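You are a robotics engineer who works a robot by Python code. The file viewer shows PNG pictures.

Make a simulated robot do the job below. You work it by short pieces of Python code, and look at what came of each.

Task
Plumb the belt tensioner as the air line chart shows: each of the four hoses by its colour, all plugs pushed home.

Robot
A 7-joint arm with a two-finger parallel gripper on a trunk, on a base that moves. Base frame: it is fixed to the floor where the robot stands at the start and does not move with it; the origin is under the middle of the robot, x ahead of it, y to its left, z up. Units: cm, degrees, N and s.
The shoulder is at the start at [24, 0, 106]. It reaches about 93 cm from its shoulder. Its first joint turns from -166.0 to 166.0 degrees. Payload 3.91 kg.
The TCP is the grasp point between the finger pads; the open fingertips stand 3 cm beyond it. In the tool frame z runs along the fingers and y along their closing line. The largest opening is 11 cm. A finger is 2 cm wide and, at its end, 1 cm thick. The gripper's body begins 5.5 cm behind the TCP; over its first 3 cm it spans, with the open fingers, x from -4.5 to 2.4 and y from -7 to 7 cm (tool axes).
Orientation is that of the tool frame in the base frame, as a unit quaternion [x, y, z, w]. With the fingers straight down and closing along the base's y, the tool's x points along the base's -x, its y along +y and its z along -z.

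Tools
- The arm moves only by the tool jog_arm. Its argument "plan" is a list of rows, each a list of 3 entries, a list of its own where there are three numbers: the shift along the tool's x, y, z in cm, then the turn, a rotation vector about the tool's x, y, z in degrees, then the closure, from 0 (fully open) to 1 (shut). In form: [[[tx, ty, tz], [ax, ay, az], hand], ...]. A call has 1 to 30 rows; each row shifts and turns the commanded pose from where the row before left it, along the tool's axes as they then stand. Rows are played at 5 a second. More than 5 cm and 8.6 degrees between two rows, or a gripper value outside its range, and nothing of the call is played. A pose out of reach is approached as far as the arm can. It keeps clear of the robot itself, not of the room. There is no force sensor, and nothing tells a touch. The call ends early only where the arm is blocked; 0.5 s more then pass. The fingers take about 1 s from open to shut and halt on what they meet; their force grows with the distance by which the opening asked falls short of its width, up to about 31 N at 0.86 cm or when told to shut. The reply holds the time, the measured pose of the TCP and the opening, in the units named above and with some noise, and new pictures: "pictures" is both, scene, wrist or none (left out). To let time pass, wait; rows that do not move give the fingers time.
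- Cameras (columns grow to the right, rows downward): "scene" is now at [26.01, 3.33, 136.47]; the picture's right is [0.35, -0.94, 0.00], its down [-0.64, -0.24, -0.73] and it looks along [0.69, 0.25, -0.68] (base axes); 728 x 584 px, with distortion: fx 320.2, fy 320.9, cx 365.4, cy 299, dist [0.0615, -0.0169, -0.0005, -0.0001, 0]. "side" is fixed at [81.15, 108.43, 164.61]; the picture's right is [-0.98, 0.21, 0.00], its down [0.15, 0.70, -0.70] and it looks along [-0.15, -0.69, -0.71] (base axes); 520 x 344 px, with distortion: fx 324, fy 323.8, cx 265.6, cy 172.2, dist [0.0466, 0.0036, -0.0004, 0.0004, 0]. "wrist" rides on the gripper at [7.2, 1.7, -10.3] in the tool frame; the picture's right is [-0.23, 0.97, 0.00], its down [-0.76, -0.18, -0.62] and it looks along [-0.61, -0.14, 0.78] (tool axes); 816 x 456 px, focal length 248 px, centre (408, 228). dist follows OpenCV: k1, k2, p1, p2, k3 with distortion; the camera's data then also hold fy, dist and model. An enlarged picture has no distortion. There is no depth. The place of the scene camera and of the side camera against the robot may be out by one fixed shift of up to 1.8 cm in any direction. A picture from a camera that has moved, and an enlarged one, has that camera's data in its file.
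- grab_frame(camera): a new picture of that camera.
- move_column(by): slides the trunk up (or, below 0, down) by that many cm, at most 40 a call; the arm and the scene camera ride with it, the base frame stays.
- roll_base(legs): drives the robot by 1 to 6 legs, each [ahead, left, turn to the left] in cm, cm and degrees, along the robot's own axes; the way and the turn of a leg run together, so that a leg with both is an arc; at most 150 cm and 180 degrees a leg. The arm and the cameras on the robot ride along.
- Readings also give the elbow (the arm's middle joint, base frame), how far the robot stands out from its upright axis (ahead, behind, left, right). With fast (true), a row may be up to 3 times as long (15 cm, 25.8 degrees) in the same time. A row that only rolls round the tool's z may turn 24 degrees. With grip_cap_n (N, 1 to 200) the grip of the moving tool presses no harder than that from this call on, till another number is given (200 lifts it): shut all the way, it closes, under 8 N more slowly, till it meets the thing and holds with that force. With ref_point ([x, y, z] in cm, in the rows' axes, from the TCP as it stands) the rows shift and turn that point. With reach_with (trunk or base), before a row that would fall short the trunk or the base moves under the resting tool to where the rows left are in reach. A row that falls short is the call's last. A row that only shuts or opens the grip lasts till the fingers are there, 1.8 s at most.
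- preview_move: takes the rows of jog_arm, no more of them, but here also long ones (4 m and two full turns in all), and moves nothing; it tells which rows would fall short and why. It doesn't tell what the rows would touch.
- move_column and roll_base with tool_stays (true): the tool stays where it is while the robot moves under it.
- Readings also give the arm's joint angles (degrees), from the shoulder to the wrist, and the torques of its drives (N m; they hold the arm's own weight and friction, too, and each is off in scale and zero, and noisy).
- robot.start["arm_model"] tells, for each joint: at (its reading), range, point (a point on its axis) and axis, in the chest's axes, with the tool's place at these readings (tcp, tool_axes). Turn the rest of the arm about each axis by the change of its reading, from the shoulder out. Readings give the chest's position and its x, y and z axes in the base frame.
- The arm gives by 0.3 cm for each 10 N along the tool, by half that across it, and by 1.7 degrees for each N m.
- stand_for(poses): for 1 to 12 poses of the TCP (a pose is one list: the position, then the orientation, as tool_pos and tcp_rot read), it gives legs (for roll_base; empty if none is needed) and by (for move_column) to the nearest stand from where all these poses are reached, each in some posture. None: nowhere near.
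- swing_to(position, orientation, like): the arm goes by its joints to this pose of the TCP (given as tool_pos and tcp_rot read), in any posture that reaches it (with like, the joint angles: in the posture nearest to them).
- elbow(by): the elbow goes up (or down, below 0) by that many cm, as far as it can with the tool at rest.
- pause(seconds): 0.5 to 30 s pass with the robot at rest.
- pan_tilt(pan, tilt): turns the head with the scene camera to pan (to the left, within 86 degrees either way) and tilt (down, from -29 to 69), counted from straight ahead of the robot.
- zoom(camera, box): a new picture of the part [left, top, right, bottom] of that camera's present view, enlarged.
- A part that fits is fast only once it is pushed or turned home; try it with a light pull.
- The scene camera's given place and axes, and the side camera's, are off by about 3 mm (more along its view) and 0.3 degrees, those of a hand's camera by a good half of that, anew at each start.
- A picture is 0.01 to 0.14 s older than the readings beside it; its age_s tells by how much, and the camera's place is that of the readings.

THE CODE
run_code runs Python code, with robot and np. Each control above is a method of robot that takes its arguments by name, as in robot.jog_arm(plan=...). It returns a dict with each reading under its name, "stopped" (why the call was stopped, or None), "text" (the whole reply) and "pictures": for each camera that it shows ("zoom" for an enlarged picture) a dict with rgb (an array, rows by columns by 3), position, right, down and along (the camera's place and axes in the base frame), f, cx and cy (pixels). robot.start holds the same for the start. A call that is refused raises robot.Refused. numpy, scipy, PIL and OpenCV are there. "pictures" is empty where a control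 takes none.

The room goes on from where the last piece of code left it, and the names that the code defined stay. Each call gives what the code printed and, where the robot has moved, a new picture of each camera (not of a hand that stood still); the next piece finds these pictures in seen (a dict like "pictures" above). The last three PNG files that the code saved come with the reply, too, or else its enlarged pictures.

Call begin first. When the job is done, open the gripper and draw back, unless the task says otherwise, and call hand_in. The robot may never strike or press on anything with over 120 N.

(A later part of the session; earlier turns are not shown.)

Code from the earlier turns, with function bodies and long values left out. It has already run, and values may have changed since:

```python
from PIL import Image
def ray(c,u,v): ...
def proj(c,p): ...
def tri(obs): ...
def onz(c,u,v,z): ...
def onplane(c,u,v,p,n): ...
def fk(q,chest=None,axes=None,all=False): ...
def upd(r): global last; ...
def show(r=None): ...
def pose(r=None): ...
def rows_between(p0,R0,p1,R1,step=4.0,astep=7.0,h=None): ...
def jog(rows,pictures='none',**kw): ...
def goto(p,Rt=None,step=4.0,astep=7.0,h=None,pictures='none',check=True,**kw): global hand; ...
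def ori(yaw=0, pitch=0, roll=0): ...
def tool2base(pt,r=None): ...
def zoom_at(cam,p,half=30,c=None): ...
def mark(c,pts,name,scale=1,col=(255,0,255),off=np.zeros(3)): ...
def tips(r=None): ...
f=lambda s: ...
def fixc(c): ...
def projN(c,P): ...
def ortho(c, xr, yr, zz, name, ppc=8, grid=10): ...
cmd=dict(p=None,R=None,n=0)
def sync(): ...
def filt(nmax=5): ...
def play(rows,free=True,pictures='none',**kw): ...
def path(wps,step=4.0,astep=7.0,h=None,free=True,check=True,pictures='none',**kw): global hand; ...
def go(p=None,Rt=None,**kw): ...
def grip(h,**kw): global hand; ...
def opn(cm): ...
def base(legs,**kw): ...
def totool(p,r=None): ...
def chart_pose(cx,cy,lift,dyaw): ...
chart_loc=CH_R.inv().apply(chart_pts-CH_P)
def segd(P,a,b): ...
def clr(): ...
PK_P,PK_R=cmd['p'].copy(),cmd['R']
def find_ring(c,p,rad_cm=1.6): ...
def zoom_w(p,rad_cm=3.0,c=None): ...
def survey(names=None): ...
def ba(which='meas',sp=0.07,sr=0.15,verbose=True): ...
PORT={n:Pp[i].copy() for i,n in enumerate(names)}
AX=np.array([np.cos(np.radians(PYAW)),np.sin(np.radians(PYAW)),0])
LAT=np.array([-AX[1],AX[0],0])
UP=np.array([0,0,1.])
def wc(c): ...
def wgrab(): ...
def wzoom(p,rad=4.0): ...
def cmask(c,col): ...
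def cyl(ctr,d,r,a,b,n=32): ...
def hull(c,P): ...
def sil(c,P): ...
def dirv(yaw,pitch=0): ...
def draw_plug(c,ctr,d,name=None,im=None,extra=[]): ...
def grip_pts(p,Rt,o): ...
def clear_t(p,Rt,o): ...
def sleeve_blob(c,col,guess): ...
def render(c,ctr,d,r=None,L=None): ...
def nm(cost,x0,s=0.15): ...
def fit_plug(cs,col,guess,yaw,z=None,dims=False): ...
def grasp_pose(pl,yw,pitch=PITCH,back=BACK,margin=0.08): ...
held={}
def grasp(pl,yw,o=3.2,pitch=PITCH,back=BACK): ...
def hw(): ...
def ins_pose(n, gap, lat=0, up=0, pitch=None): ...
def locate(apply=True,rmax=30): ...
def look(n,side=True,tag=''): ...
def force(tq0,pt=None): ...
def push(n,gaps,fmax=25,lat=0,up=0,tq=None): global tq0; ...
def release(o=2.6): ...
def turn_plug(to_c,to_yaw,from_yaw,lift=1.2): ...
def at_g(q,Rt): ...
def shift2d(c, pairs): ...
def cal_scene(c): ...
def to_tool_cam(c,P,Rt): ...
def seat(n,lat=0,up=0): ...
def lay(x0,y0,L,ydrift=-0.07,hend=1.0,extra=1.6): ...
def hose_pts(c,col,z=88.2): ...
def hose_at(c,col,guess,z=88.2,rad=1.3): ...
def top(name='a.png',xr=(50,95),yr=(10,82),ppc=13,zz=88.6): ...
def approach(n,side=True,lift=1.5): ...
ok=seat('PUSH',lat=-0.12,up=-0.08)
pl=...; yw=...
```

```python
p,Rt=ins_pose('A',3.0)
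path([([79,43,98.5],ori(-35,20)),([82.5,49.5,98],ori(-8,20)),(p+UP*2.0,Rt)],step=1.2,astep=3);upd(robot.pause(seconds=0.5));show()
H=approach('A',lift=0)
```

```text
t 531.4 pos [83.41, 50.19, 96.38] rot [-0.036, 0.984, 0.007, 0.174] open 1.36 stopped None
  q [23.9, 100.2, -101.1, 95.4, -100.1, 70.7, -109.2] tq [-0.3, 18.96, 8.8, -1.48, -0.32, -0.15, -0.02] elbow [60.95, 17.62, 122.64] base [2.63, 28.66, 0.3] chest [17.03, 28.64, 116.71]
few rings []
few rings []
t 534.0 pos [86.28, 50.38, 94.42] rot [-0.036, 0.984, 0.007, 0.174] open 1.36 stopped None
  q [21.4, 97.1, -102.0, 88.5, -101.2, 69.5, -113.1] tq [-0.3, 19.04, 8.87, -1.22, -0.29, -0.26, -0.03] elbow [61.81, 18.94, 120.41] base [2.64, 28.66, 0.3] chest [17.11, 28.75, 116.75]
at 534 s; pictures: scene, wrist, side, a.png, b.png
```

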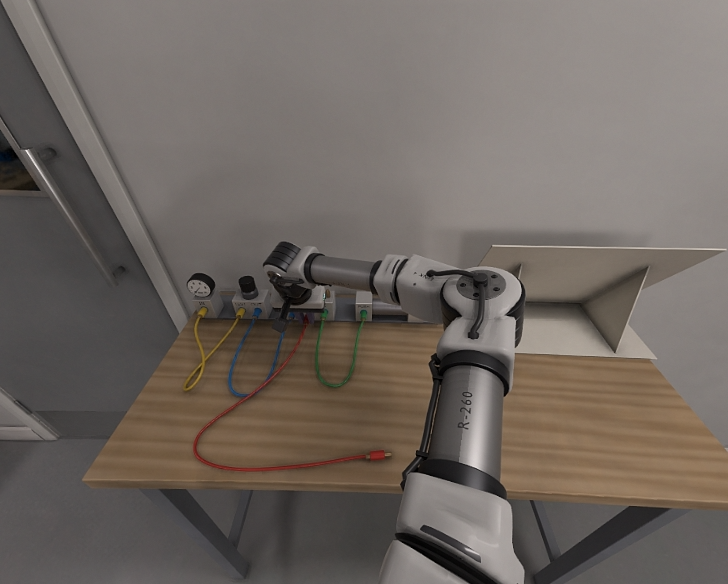

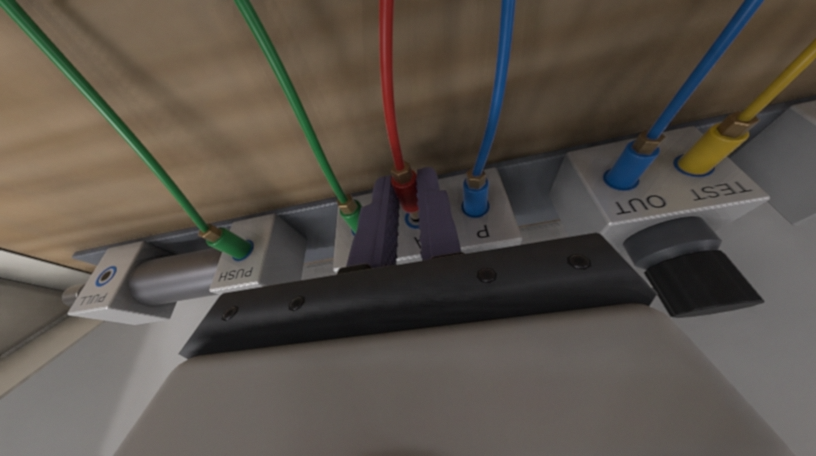

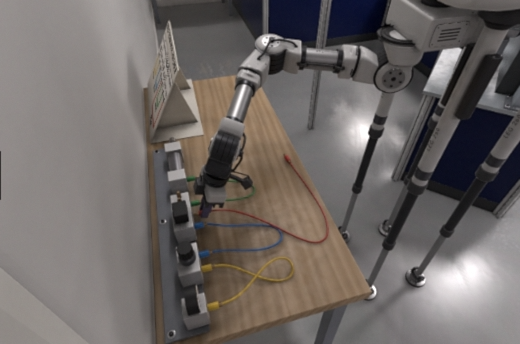

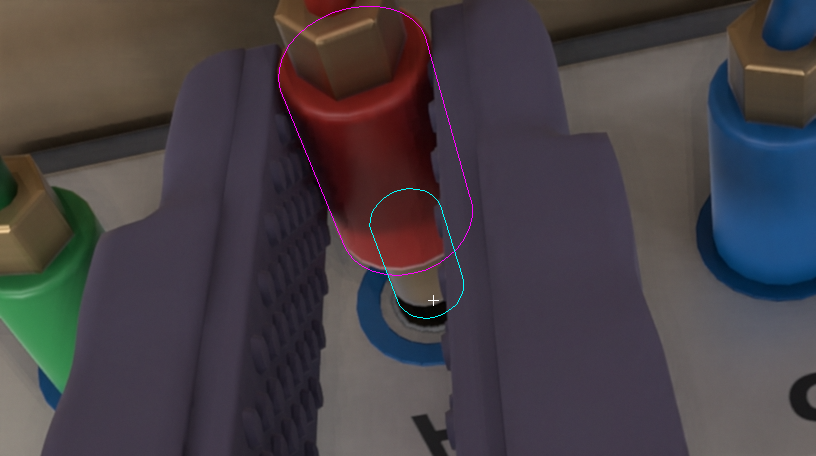

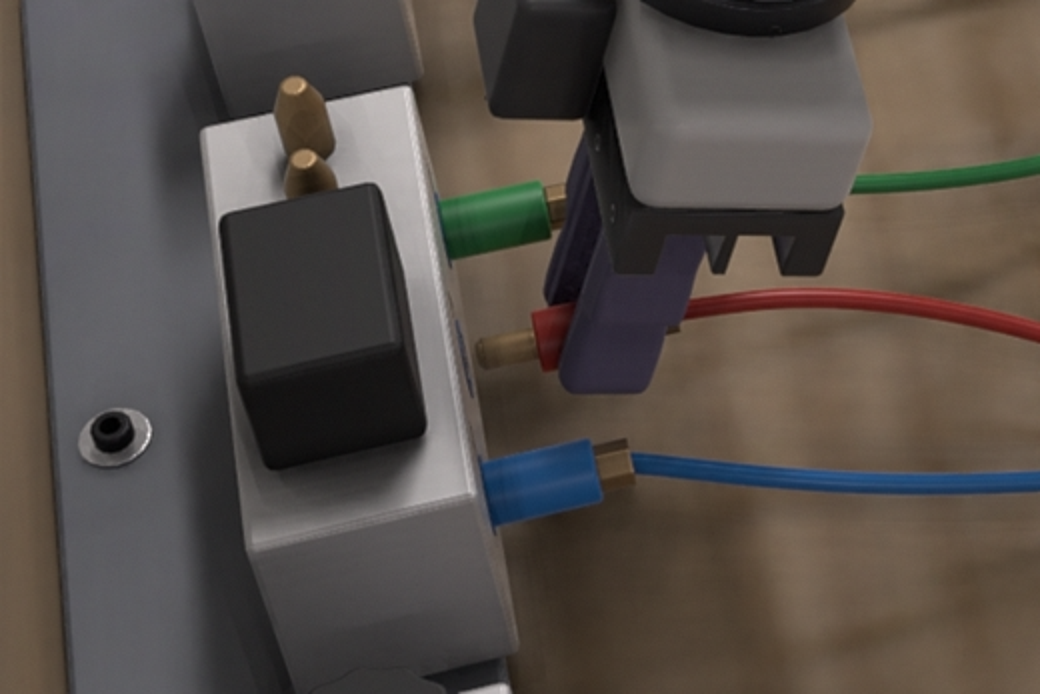

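```python
held['c']=held['c']-held['d']*0.15
ok=seat('A');print(ok)
if ok:
    release(2.4)
    b=zoom_at('side',PORT['A']-AX*2,29);Image.fromarray(b['rgb']).resize((1040,694),Image.BICUBIC).save('b.png')
    path([([74,42,104],ori(-30,12)),([58,33.5,97],ori(-80,12))],h=opn(6),step=2.5)
    Y=wzoom([58,31,88.7],4.5)
    pl,yw=fit_plug([Y],'red',[57.7,30.7],-80)
    draw_plug(Y,pl,dirv(yw),'a.png');show()
else: look('A')
```

```text
gap 0.00 F [-0.1   0.05 -0.05] dev [ 0.04 -0.06  0.05] open 1.36
gap -0.25 F [ 0.69 -0.38  0.19] dev [-0.08  0.01 -0.06] open 1.36
gap -0.50 F [ 3.46 -0.12  0.27] dev [-0.14  0.01 -0.03] open 1.36
gap -0.70 F [5.31 0.31 0.29] dev [-0.3   0.04  0.05] open 1.36
gap -1.00 F [5.7  0.05 0.44] dev [-0.12 -0.11  0.01] open 1.36
gap -1.30 F [ 9.98  0.64 -0.  ] dev [-0.57 -0.1   0.03] open 1.36
gap -1.60 F [14.95  1.79 -0.1 ] dev [-0.51 -0.01  0.07] open 1.36
gap -1.90 F [12.15  0.56 -1.55] dev [-0.53  0.05  0.03] open 1.36
gap -2.10 F [17.26  2.49 -1.51] dev [-0.73  0.06  0.04] open 1.36
gap -2.30 F [22.04  3.36  0.07] dev [-0.91  0.07  0.05] open 1.36
depth 1.39
gap -1.80 F [9.85 1.15 0.21] dev [-0.43  0.06  0.03] open 1.36
gap -1.39 F [ 0.31 -0.78  0.55] dev [-0.04  0.06  0.  ] open 1.36
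gap -1.14 F [-4.38 -1.59  0.92] dev [ 0.19  0.06 -0.02] open 1.36
gap -1.70 F [6.34 0.67 0.5 ] dev [-0.34  0.06  0.01] open 1.36
gap -2.05 F [15.13  2.66 -2.14] dev [-0.68  0.06  0.02] open 1.36
gap -1.42 F [ 1.9   0.22 -0.81] dev [-0.07  0.07  0.  ] open 1.36
True
fit [57.73 30.65] yaw -79.7 [] cost 0.064
t 552.2 pos [57.92, 33.43, 97.01] rot [0.637, 0.764, -0.066, 0.079] open 5.94 stopped None
  q [52.9, 105.3, -95.4, 139.6, -87.0, 86.3, -14.4] tq [-0.45, 12.86, 6.47, -1.16, 0.07, 0.26, -0.06] elbow [50.93, 3.27, 126.23] base [2.64, 28.66, 0.3] chest [16.97, 28.65, 116.87]
at 552 s; pictures: scene, wrist, side, b.png, a.png
```

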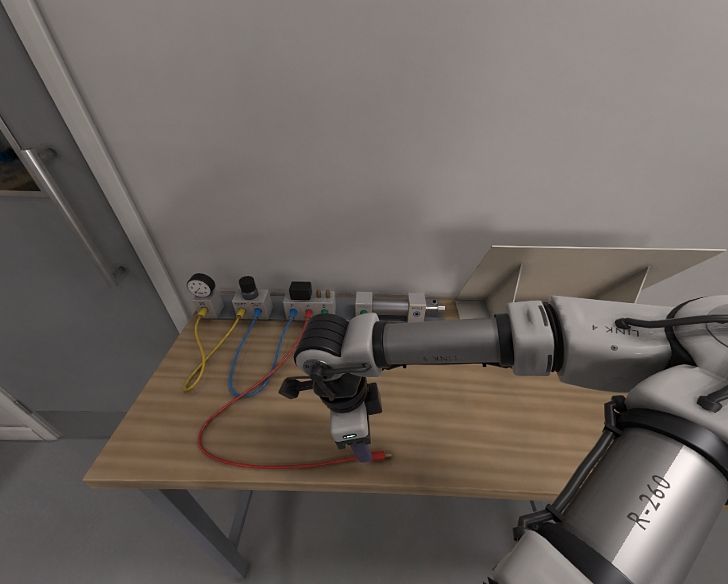

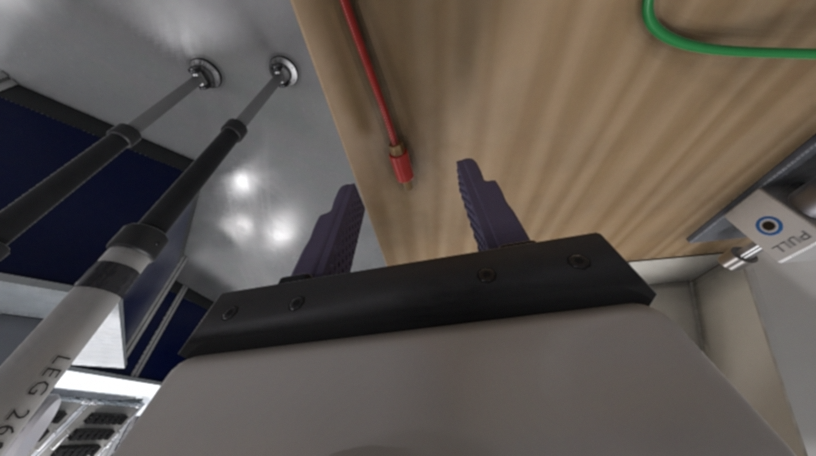

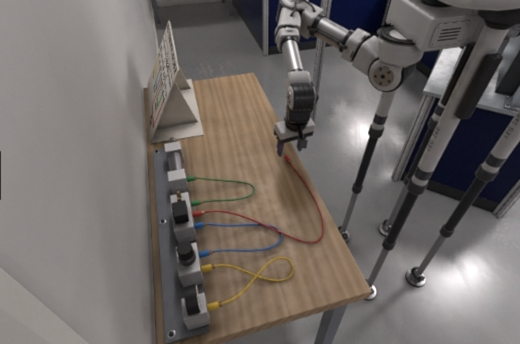

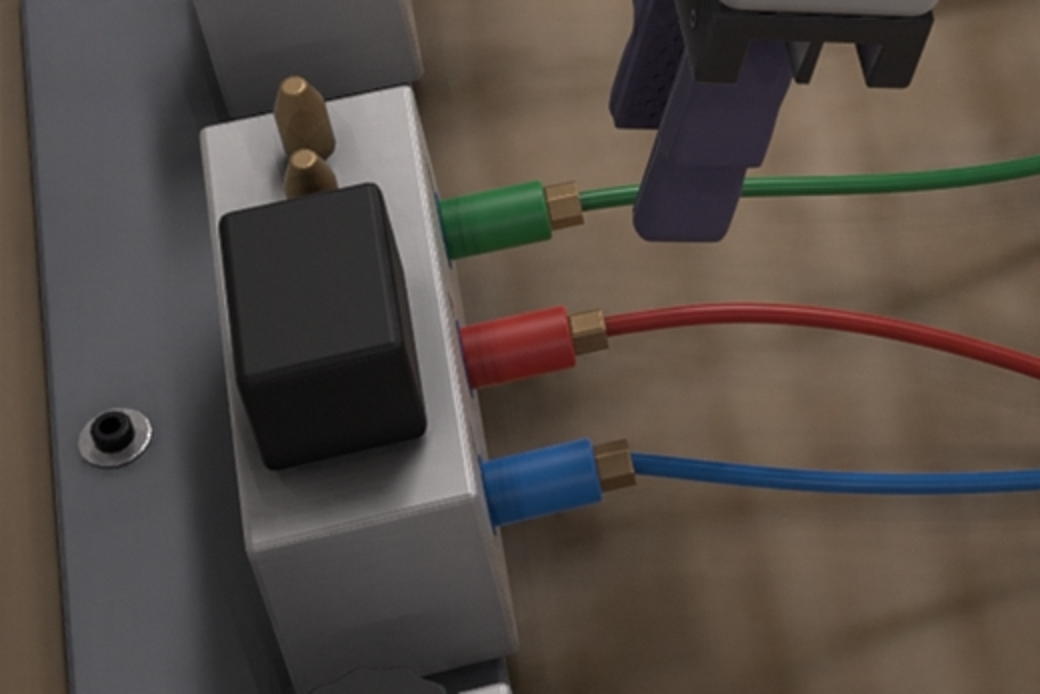

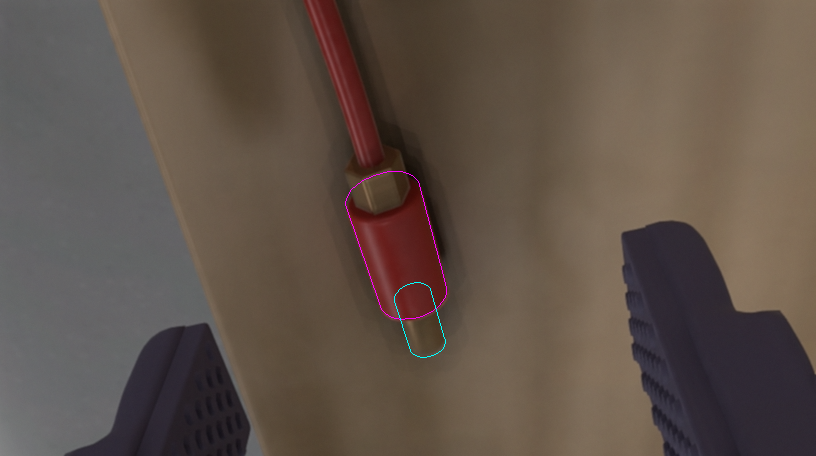

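```python
grasp(pl,yw,o=3.0,back=0.33)
p,Rt=ins_pose('PULL',4.0)
path([(cmd['p']+UP*2+[0.3,-0.5,0],None),([62,24,94.5],ori(-70,20)),([71,21,94.5],ori(-38,20)),(p,Rt)],step=1.2,astep=3);show()
H=approach('PULL',lift=0)
```

```text
t 554.4 pos [57.42, 31.82, 91.25] rot [0.632, 0.755, -0.112, 0.135] open 2.97 stopped None
  q [46.7, 104.0, -108.4, 139.4, -97.6, 87.4, -7.9] tq [-0.13, 12.9, 6.28, 0.28, -0.06, 0.25, 0.02] elbow [53.81, 5.55, 124.75] base [2.64, 28.66, 0.3] chest [16.97, 28.64, 116.87]
t 556.7 pos [57.42, 31.82, 91.25] rot [0.632, 0.755, -0.112, 0.135] open 1.36 stopped None
  q [46.7, 104.0, -108.4, 139.4, -97.6, 87.4, -7.9] tq [-0.23, 12.98, 6.3, 0.26, -0.02, 0.34, -0.02] elbow [53.81, 5.55, 124.75] base [2.63, 28.66, 0.3] chest [16.96, 28.64, 116.87]
{'c': array([-0.3 ,  0.  ,  2.79]), 'd': array([-0.94,  0.  ,  0.34])}
t 564.7 pos [84.48, 22.69, 94.29] rot [-0.034, 0.985, 0.005, 0.171] open 1.36 stopped None
  q [56.2, 102.3, -104.6, 101.4, -94.6, 58.8, -135.7] tq [-0.14, 17.49, 8.94, -1.24, -0.29, -0.35, 0.01] elbow [49.68, 1.44, 122.96] base [2.64, 28.66, 0.3] chest [16.89, 28.67, 116.47]
few rings []
few rings []
t 567.0 pos [88.19, 23.17, 94.32] rot [-0.039, 0.984, 0.007, 0.171] open 1.36 stopped None
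  q [51.3, 100.6, -104.5, 92.8, -92.6, 59.5, -140.6] tq [-0.17, 18.56, 8.88, -1.22, -0.29, -0.39, 0.03] elbow [52.04, 3.1, 122.12] base [2.64, 28.66, 0.3] chest [16.9, 28.67, 116.47]
at 567 s; pictures: scene, wrist, side, a.png, b.png
```

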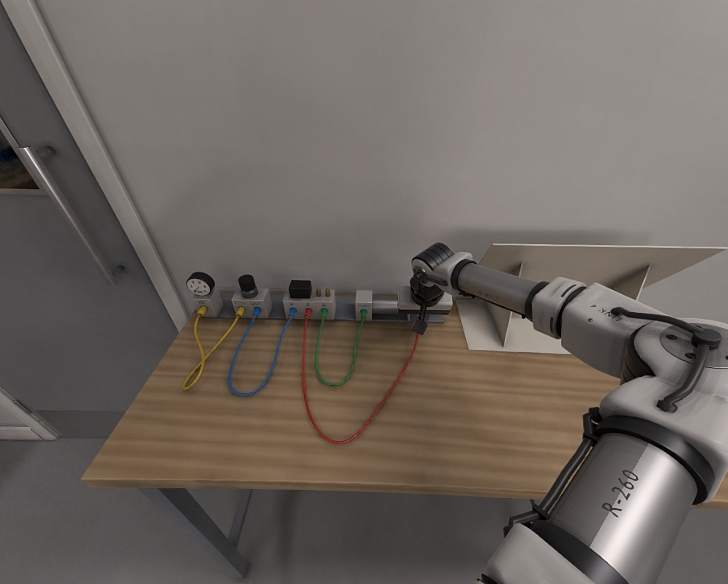

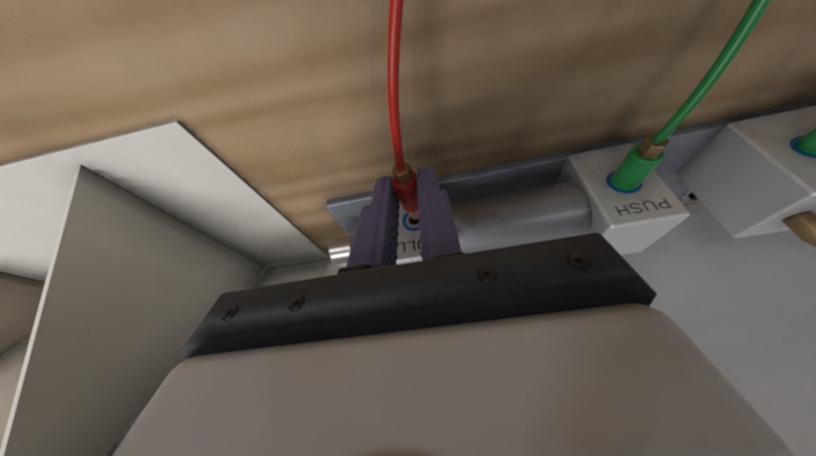

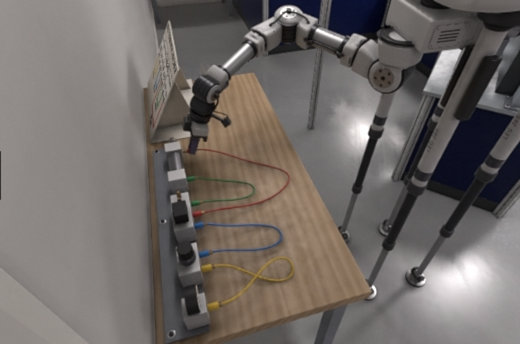

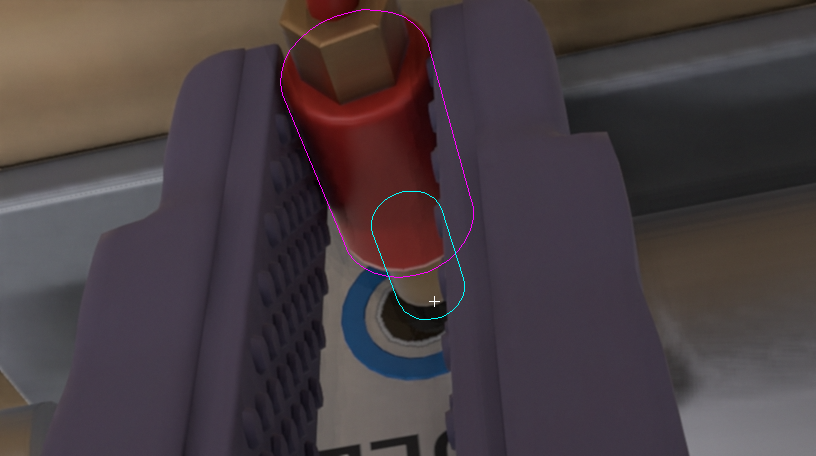

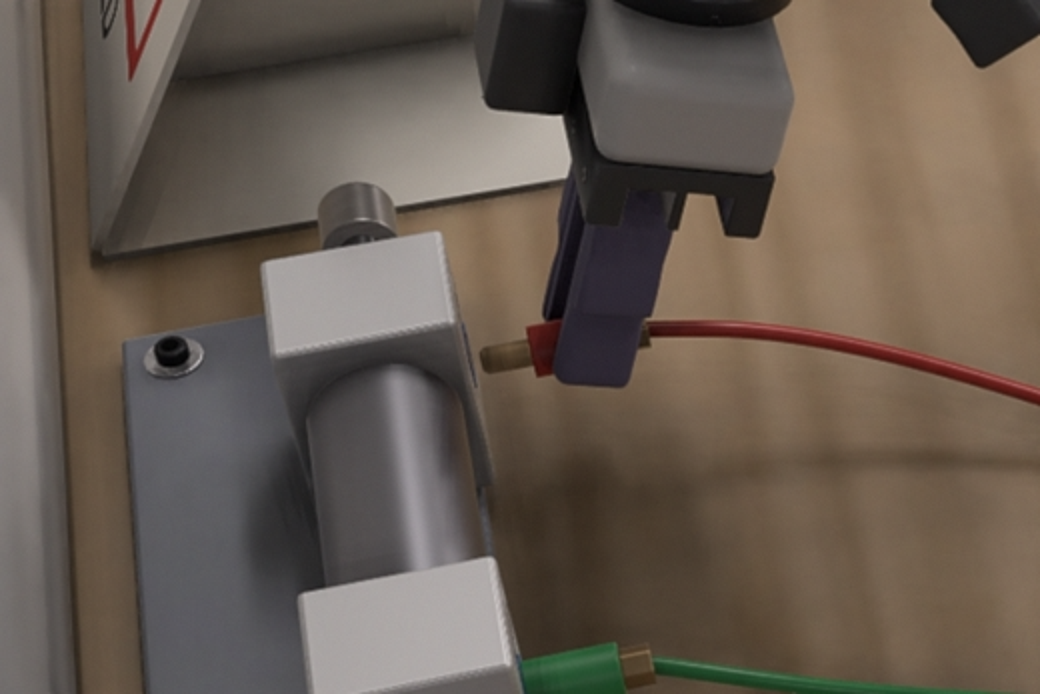

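```python
held['c']=held['c']-held['d']*0.15
cmd['p']=cmd['p']+LAT*0.31-UP*0.13
go(*ins_pose('PULL',0.25),step=0.3,free=False);show()
H=look('PULL')
```

```text
t 567.7 pos [88.4, 22.65, 94.6] rot [-0.039, 0.984, 0.007, 0.171] open 1.36 stopped None
  q [51.5, 100.7, -104.3, 92.4, -92.3, 59.6, -141.2] tq [-0.08, 19.07, 9.03, -1.75, -0.13, -0.25, -0.06] elbow [51.81, 3.26, 122.4] base [2.63, 28.66, 0.3] chest [16.89, 28.67, 116.47]
at 568 s; pictures: scene, wrist, side, a.png, b.png
```

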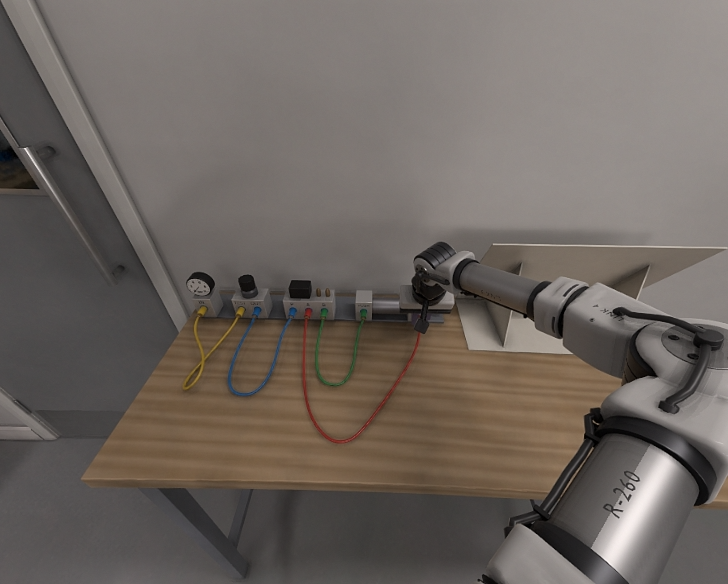

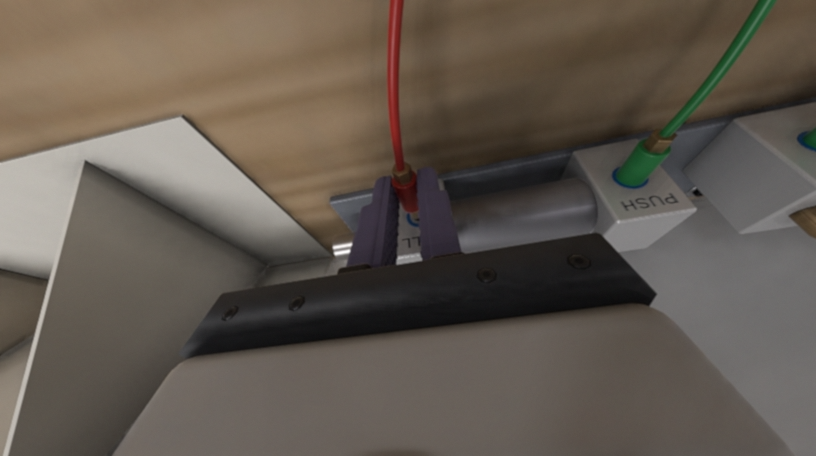

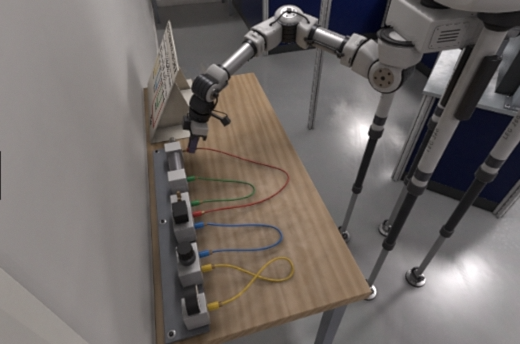

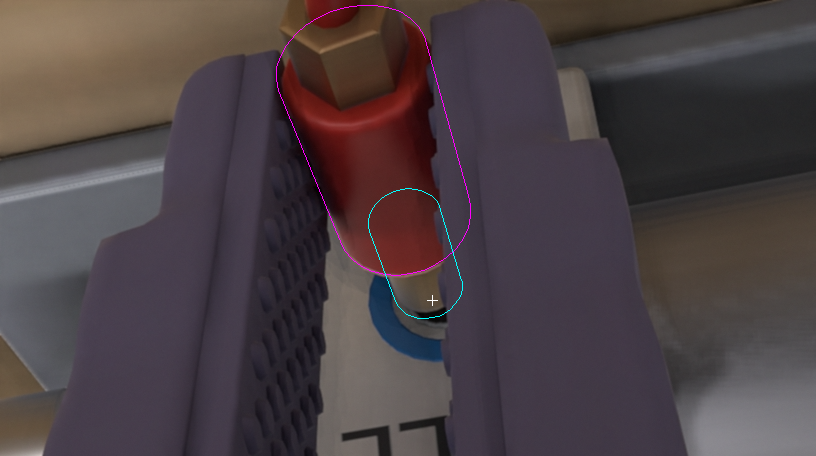

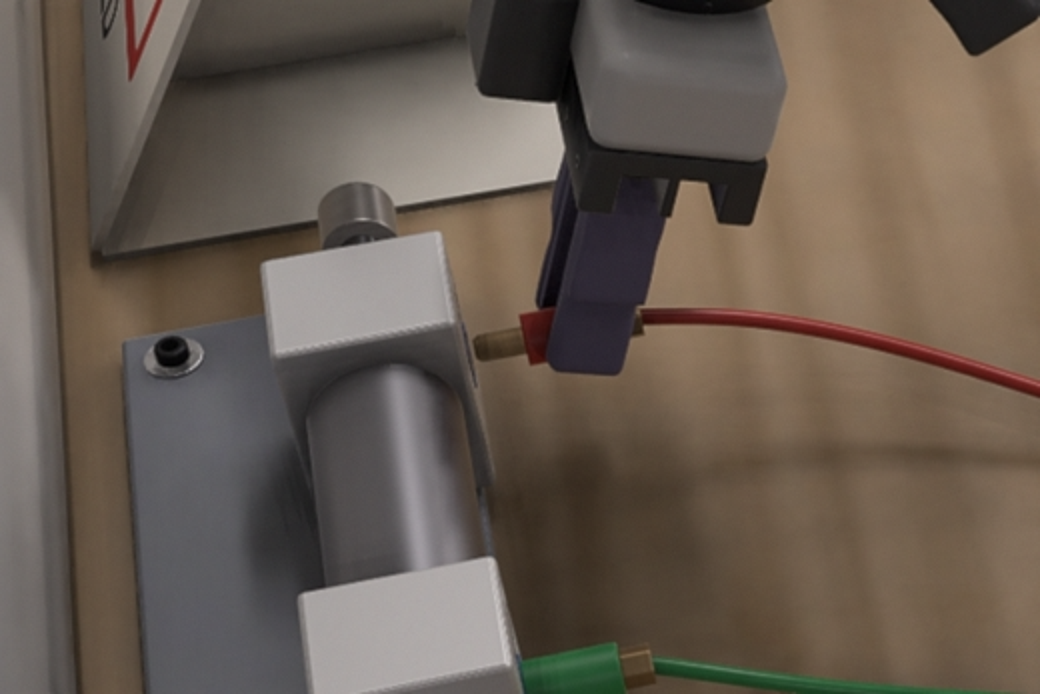

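```python
cmd['p']=cmd['p']-LAT*0.15+UP*0.08
go(*ins_pose('PULL',0.2),step=0.3,free=False);show()
H=look('PULL')
```

```text
t 568.2 pos [88.43, 22.81, 94.46] rot [-0.039, 0.984, 0.007, 0.171] open 1.36 stopped None
  q [51.3, 100.6, -104.4, 92.1, -92.4, 59.6, -141.2] tq [-0.21, 18.67, 8.65, -1.41, -0.27, -0.39, 0.02] elbow [51.8, 3.05, 122.02] base [2.63, 28.66, 0.3] chest [16.89, 28.68, 116.47]
at 568 s; pictures: scene, wrist, side, a.png, b.png
```

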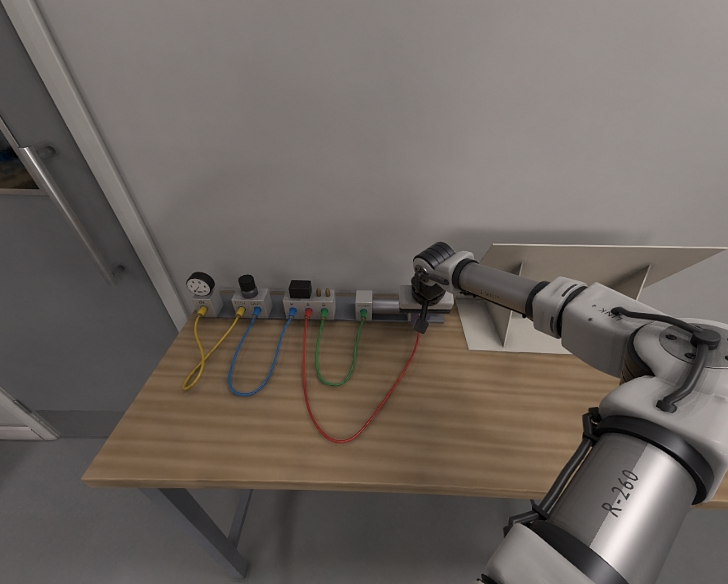

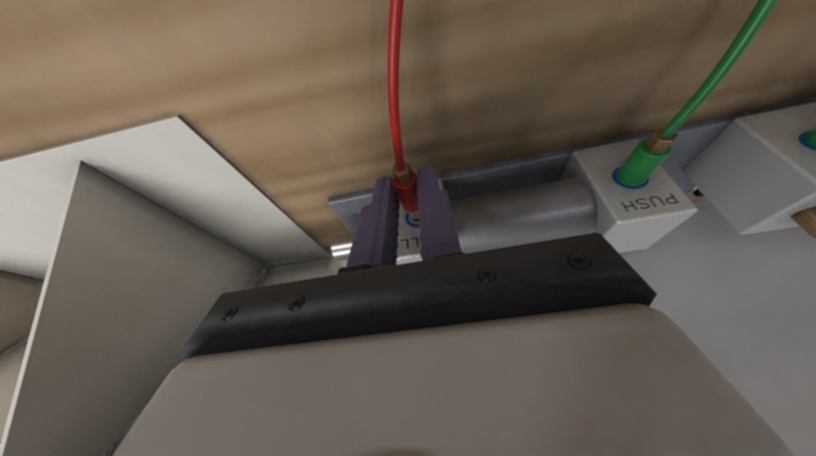

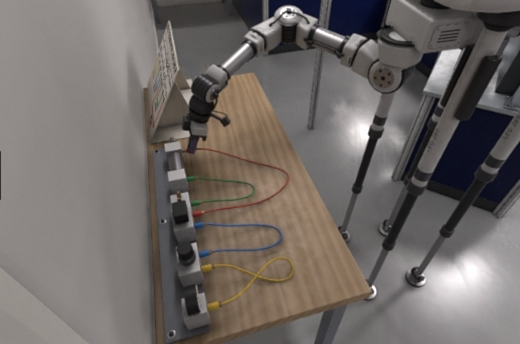

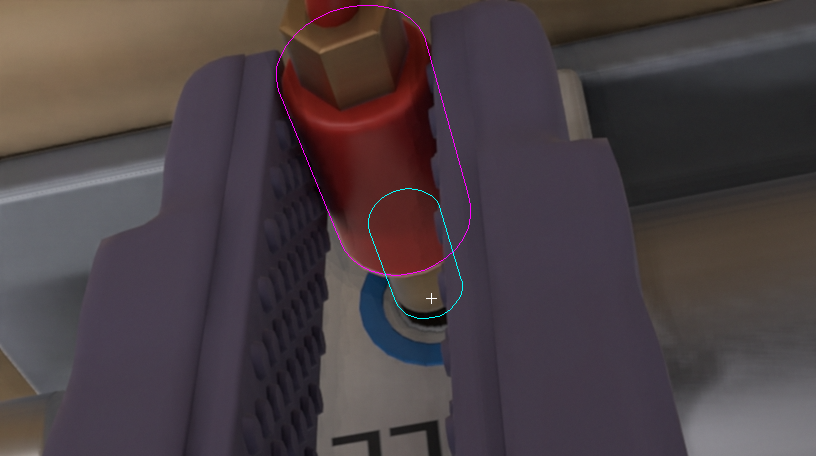

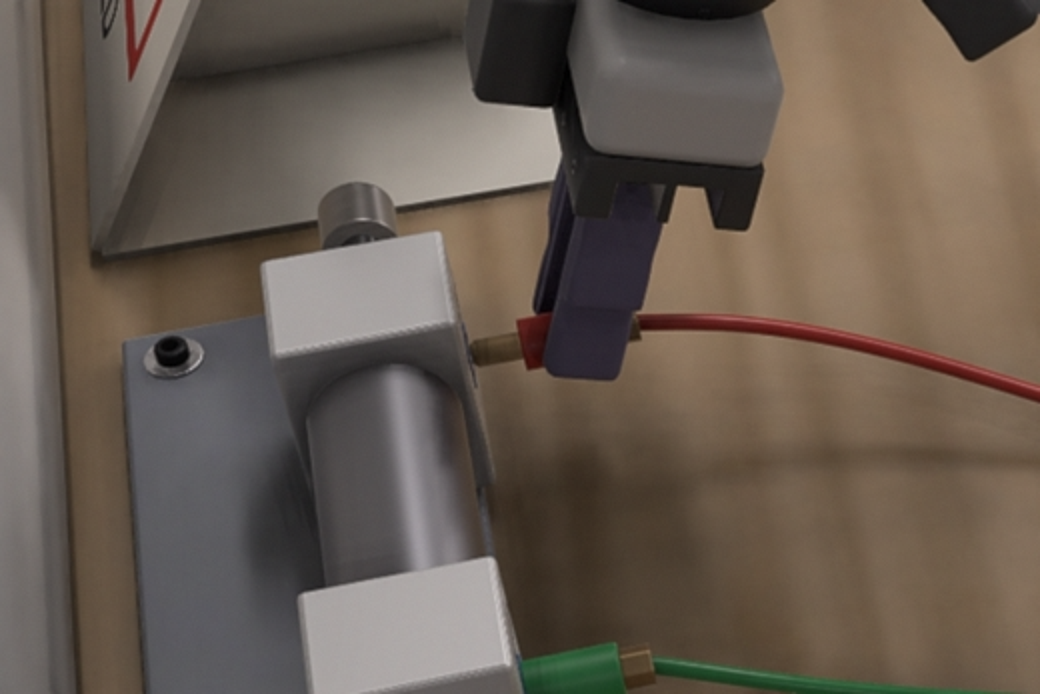

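```python
ok=seat('PULL');print(ok)
if ok:
    release()
    go([72,12,112],ori(0,10),step=3)
    b=robot.zoom(camera='side',box=[150,130,280,230])['pictures']['zoom'];Image.fromarray(b['rgb']).resize((1040,694),Image.BICUBIC).save('b.png')
    a=robot.zoom(camera='scene',box=[170,260,450,460])['pictures']['zoom'];Image.fromarray(a['rgb']).save('a.png')
    ortho(fixc(a),(50,95),(10,82),88.3,'c.png',ppc=13,grid=5)
else: look('PULL')
```

```text
gap 0.00 F [-0.6   0.23  0.37] dev [-0.05 -0.12  0.04] open 1.36
gap -0.25 F [ 1.32 -1.12 -0.87] dev [-0.05 -0.17  0.05] open 1.36
gap -0.50 F [ 4.   -0.76  0.54] dev [-0.08 -0.1   0.07] open 1.36
gap -0.70 F [ 3.7  -0.63  0.3 ] dev [-0.13 -0.07  0.15] open 1.36
gap -1.00 F [ 5.99 -1.08  0.14] dev [-0.3  -0.17  0.12] open 1.36
gap -1.30 F [10.55 -0.94 -1.96] dev [-0.41 -0.02  0.05] open 1.36
gap -1.60 F [11.41 -1.76 -0.34] dev [-0.32 -0.1   0.12] open 1.36
gap -1.90 F [13.3  -1.77 -0.63] dev [-0.58 -0.08  0.18] open 1.36
gap -2.10 F [20.47 -1.82 -0.92] dev [-0.76 -0.07  0.19] open 1.36
gap -2.30 F [22.87 -1.89 -0.43] dev [-0.95 -0.07  0.2 ] open 1.36
depth 1.35
gap -1.80 F [ 9.42 -1.28  1.26] dev [-0.47 -0.07  0.17] open 1.36
gap -1.35 F [-0.46 -0.41  1.29] dev [-0.05 -0.07  0.14] open 1.36
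gap -1.10 F [-8.5   0.33  2.07] dev [ 0.25 -0.08  0.1 ] open 1.36
gap -1.70 F [ 4.08 -1.89  0.14] dev [-0.33 -0.1   0.13] open 1.36
gap -2.05 F [14.22 -1.65 -0.49] dev [-0.64 -0.19  0.06] open 1.36
gap -1.38 F [-0.29 -0.65  1.14] dev [ 0.   -0.18  0.02] open 1.36
True
at 587 s; pictures: scene, wrist, side, b.png, a.png, c.png
```

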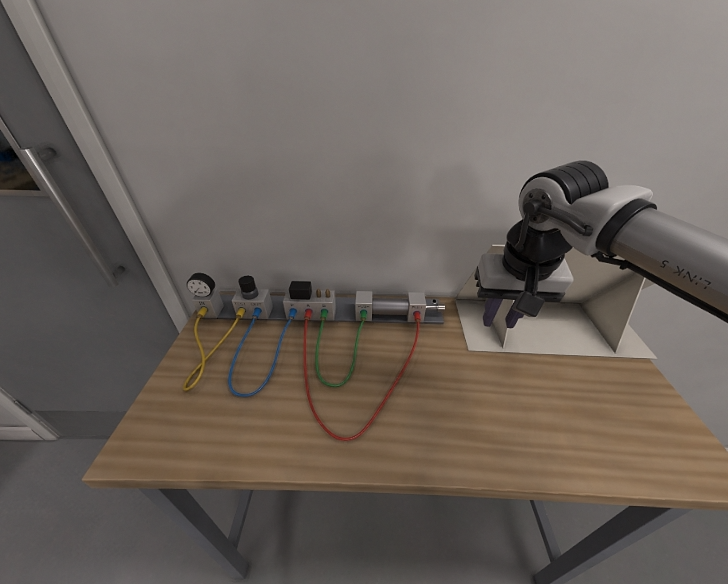

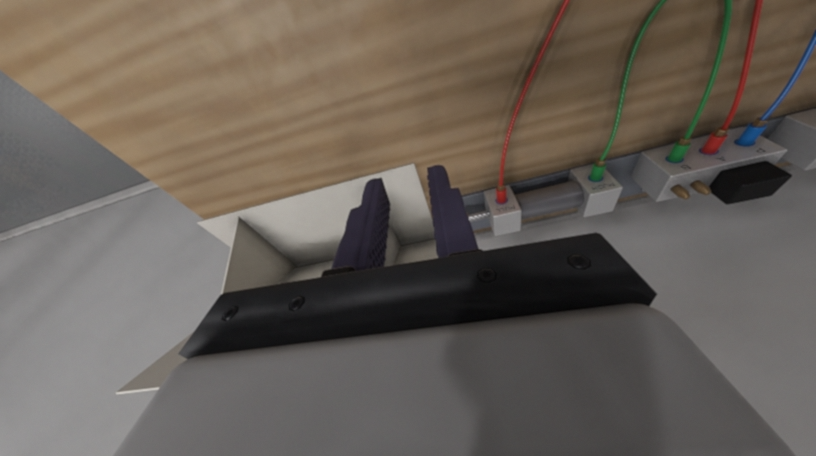

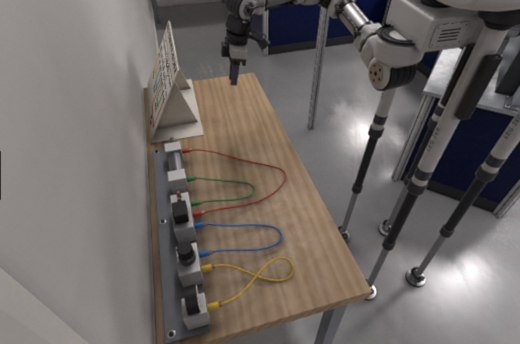

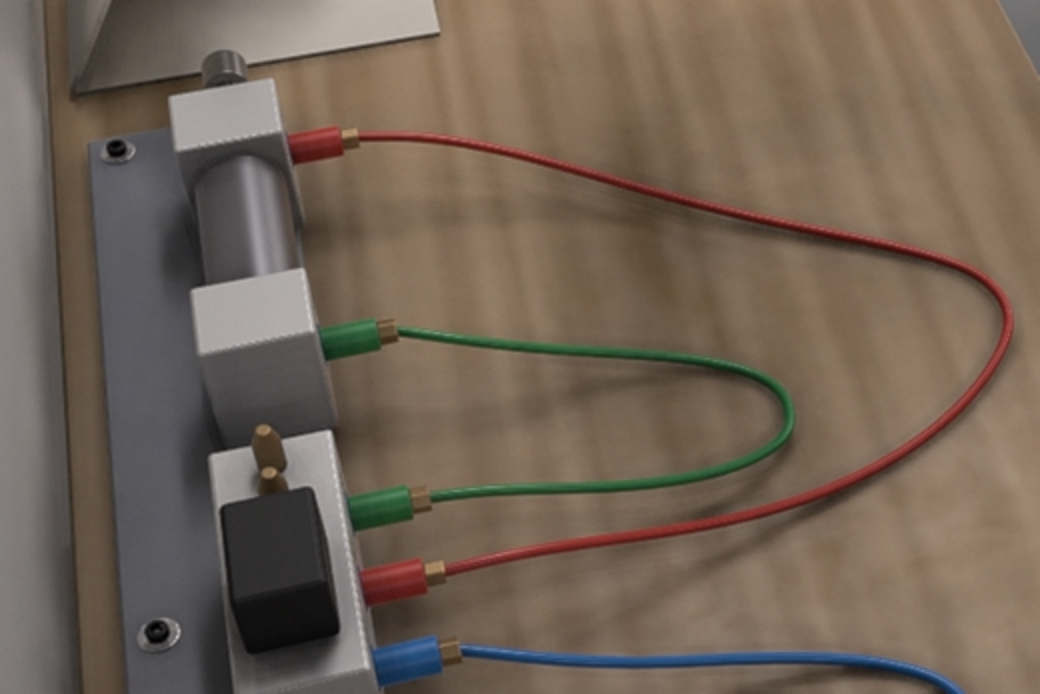

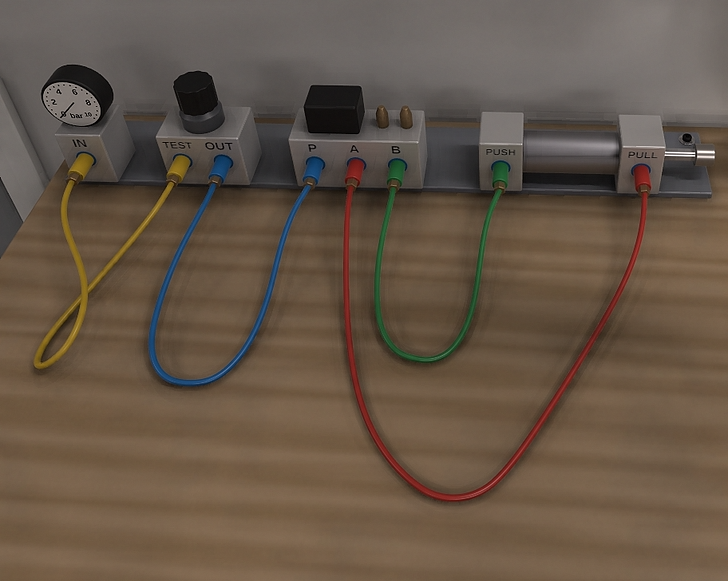

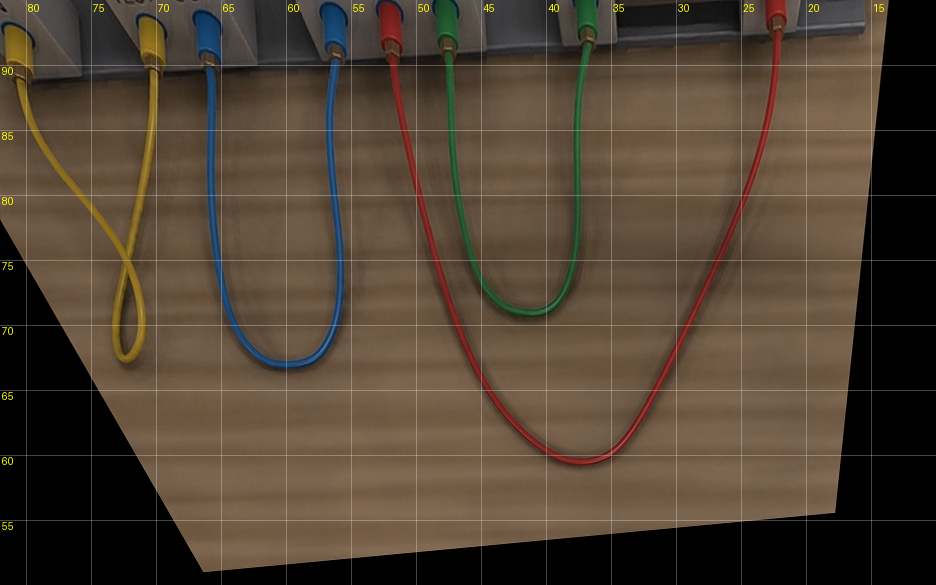

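```python
go([64,18,120],ori(0,0),step=3)
base([[9.1,-25.2,0]]);show()
path([([76,-4,120],ori(-85,0)),([76,-4,120],ori(-170,0)),([76,-4,121],ori(-255,0))],astep=8,h=opn(5));show()
go(PK_P+PK_R.apply([0,0,-10]),PK_R,step=2.5,astep=5);show()
w=wgrab()
ppts=[PK_P+PK_R.apply(q) for q in chart_loc[::8]]
mark(w,ppts,'a.png',1.5);
```

```text
base [11.93, 3.59, 0.2] None
t 590.7 pos [73.27, -7.7, 119.97] rot [0.001, 1.0, -0.002, 0.0] open 2.57 stopped None
  q [81.1, 113.7, -66.4, 113.8, -58.7, 100.1, -139.1] tq [-0.44, 12.9, 7.28, -3.34, 0.08, -0.03, -0.02] elbow [44.47, -28.06, 132.54] base [11.93, 3.59, 0.2] chest [26.26, 3.34, 116.81]
t 598.2 pos [75.88, -3.77, 120.99] rot [0.793, -0.609, 0.001, -0.001] open 4.96 stopped None
  q [73.2, 115.2, -67.9, 109.5, -58.6, 100.2, 119.5] tq [-0.28, 13.45, 7.17, -3.73, 0.02, 0.03, -0.05] elbow [48.87, -25.98, 133.43] base [11.92, 3.63, 0.2] chest [26.25, 3.46, 116.77]
t 600.1 pos [86.97, -9.88, 120.52] rot [0.706, -0.663, 0.17, -0.182] open 4.96 stopped None
  q [75.9, 105.6, -67.9, 107.1, -83.6, 81.4, 123.2] tq [0.02, 14.6, 8.69, -2.06, -0.36, -0.52, -0.07] elbow [47.94, -28.63, 127.69] base [11.92, 3.64, 0.2] chest [26.2, 3.41, 116.6]
at 600 s; pictures: scene, wrist, side, a.png
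```

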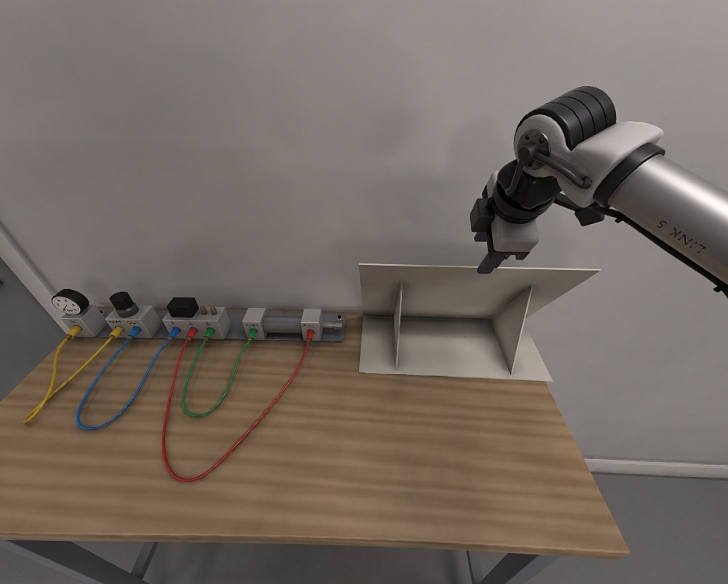

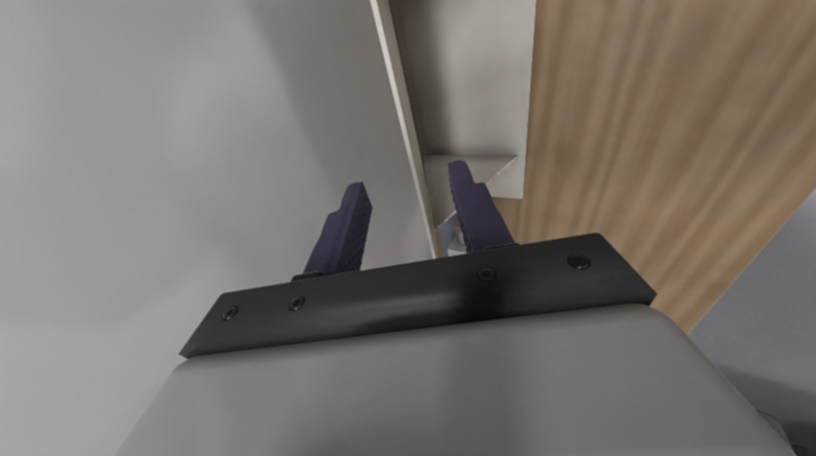

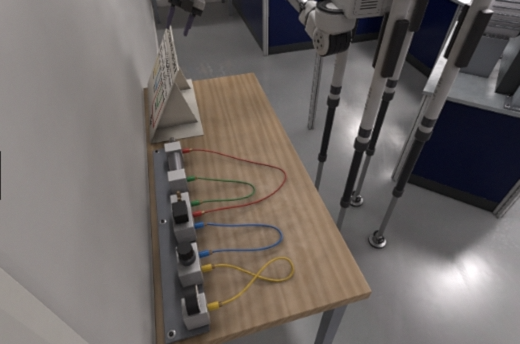

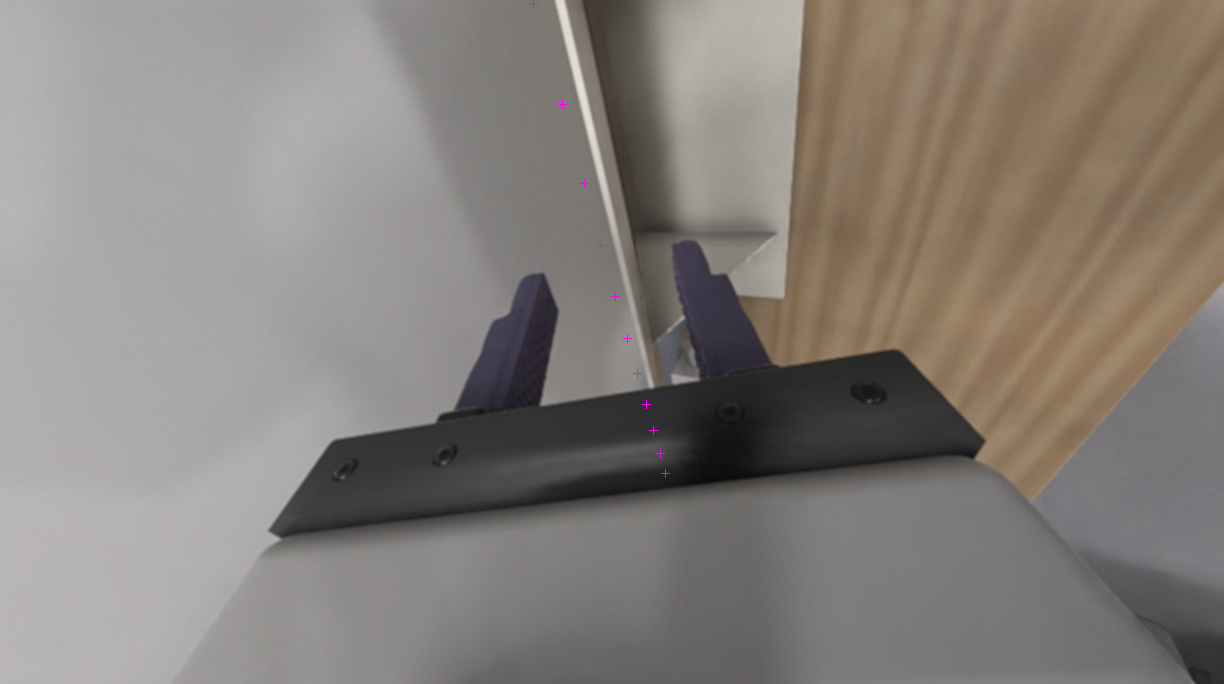

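```python
go(PK_P+PK_R.apply([0,0.3,0]),PK_R,step=2)
w=wgrab();Image.fromarray(w['rgb']).resize((1224,684),Image.BICUBIC).save('a.png')
img=np.asarray(w['rgb']).astype(float).mean(2)
for v in (20,120,220):
    row=img[v,290:430];print(v,np.round(row[::3]).astype(int))
```

```text
20 [117 116 115 116 116 114 114 113 112 112 112 111 188 202 201 201 194 120
 120 120 119 121 121 121 118 116 112 109 107 105 103 102  96  52  54  56
  55  56  61  64  67  68  70  73  77  78  80]
120 [118 120 119 119 117 118 118 117 116 115 116 115 115 114 115 115 114 113
 113 113 112 111 112 166 200 200 201 124 113 115 112 113 112 112 112 111
 110 109 108 103  62  47  52  52  58  64  66]
220 [131 129 126 124 122 120 120 118 118 116 116 119  75  62  62  62  61  60
  56  59  51  34  29  23  27  27  24 113 113 113 113 113 114 113 115 125
 125  95  77  74  71  73  80  85  88  87  78]
at 602 s; pictures: scene, wrist, side, a.png
```

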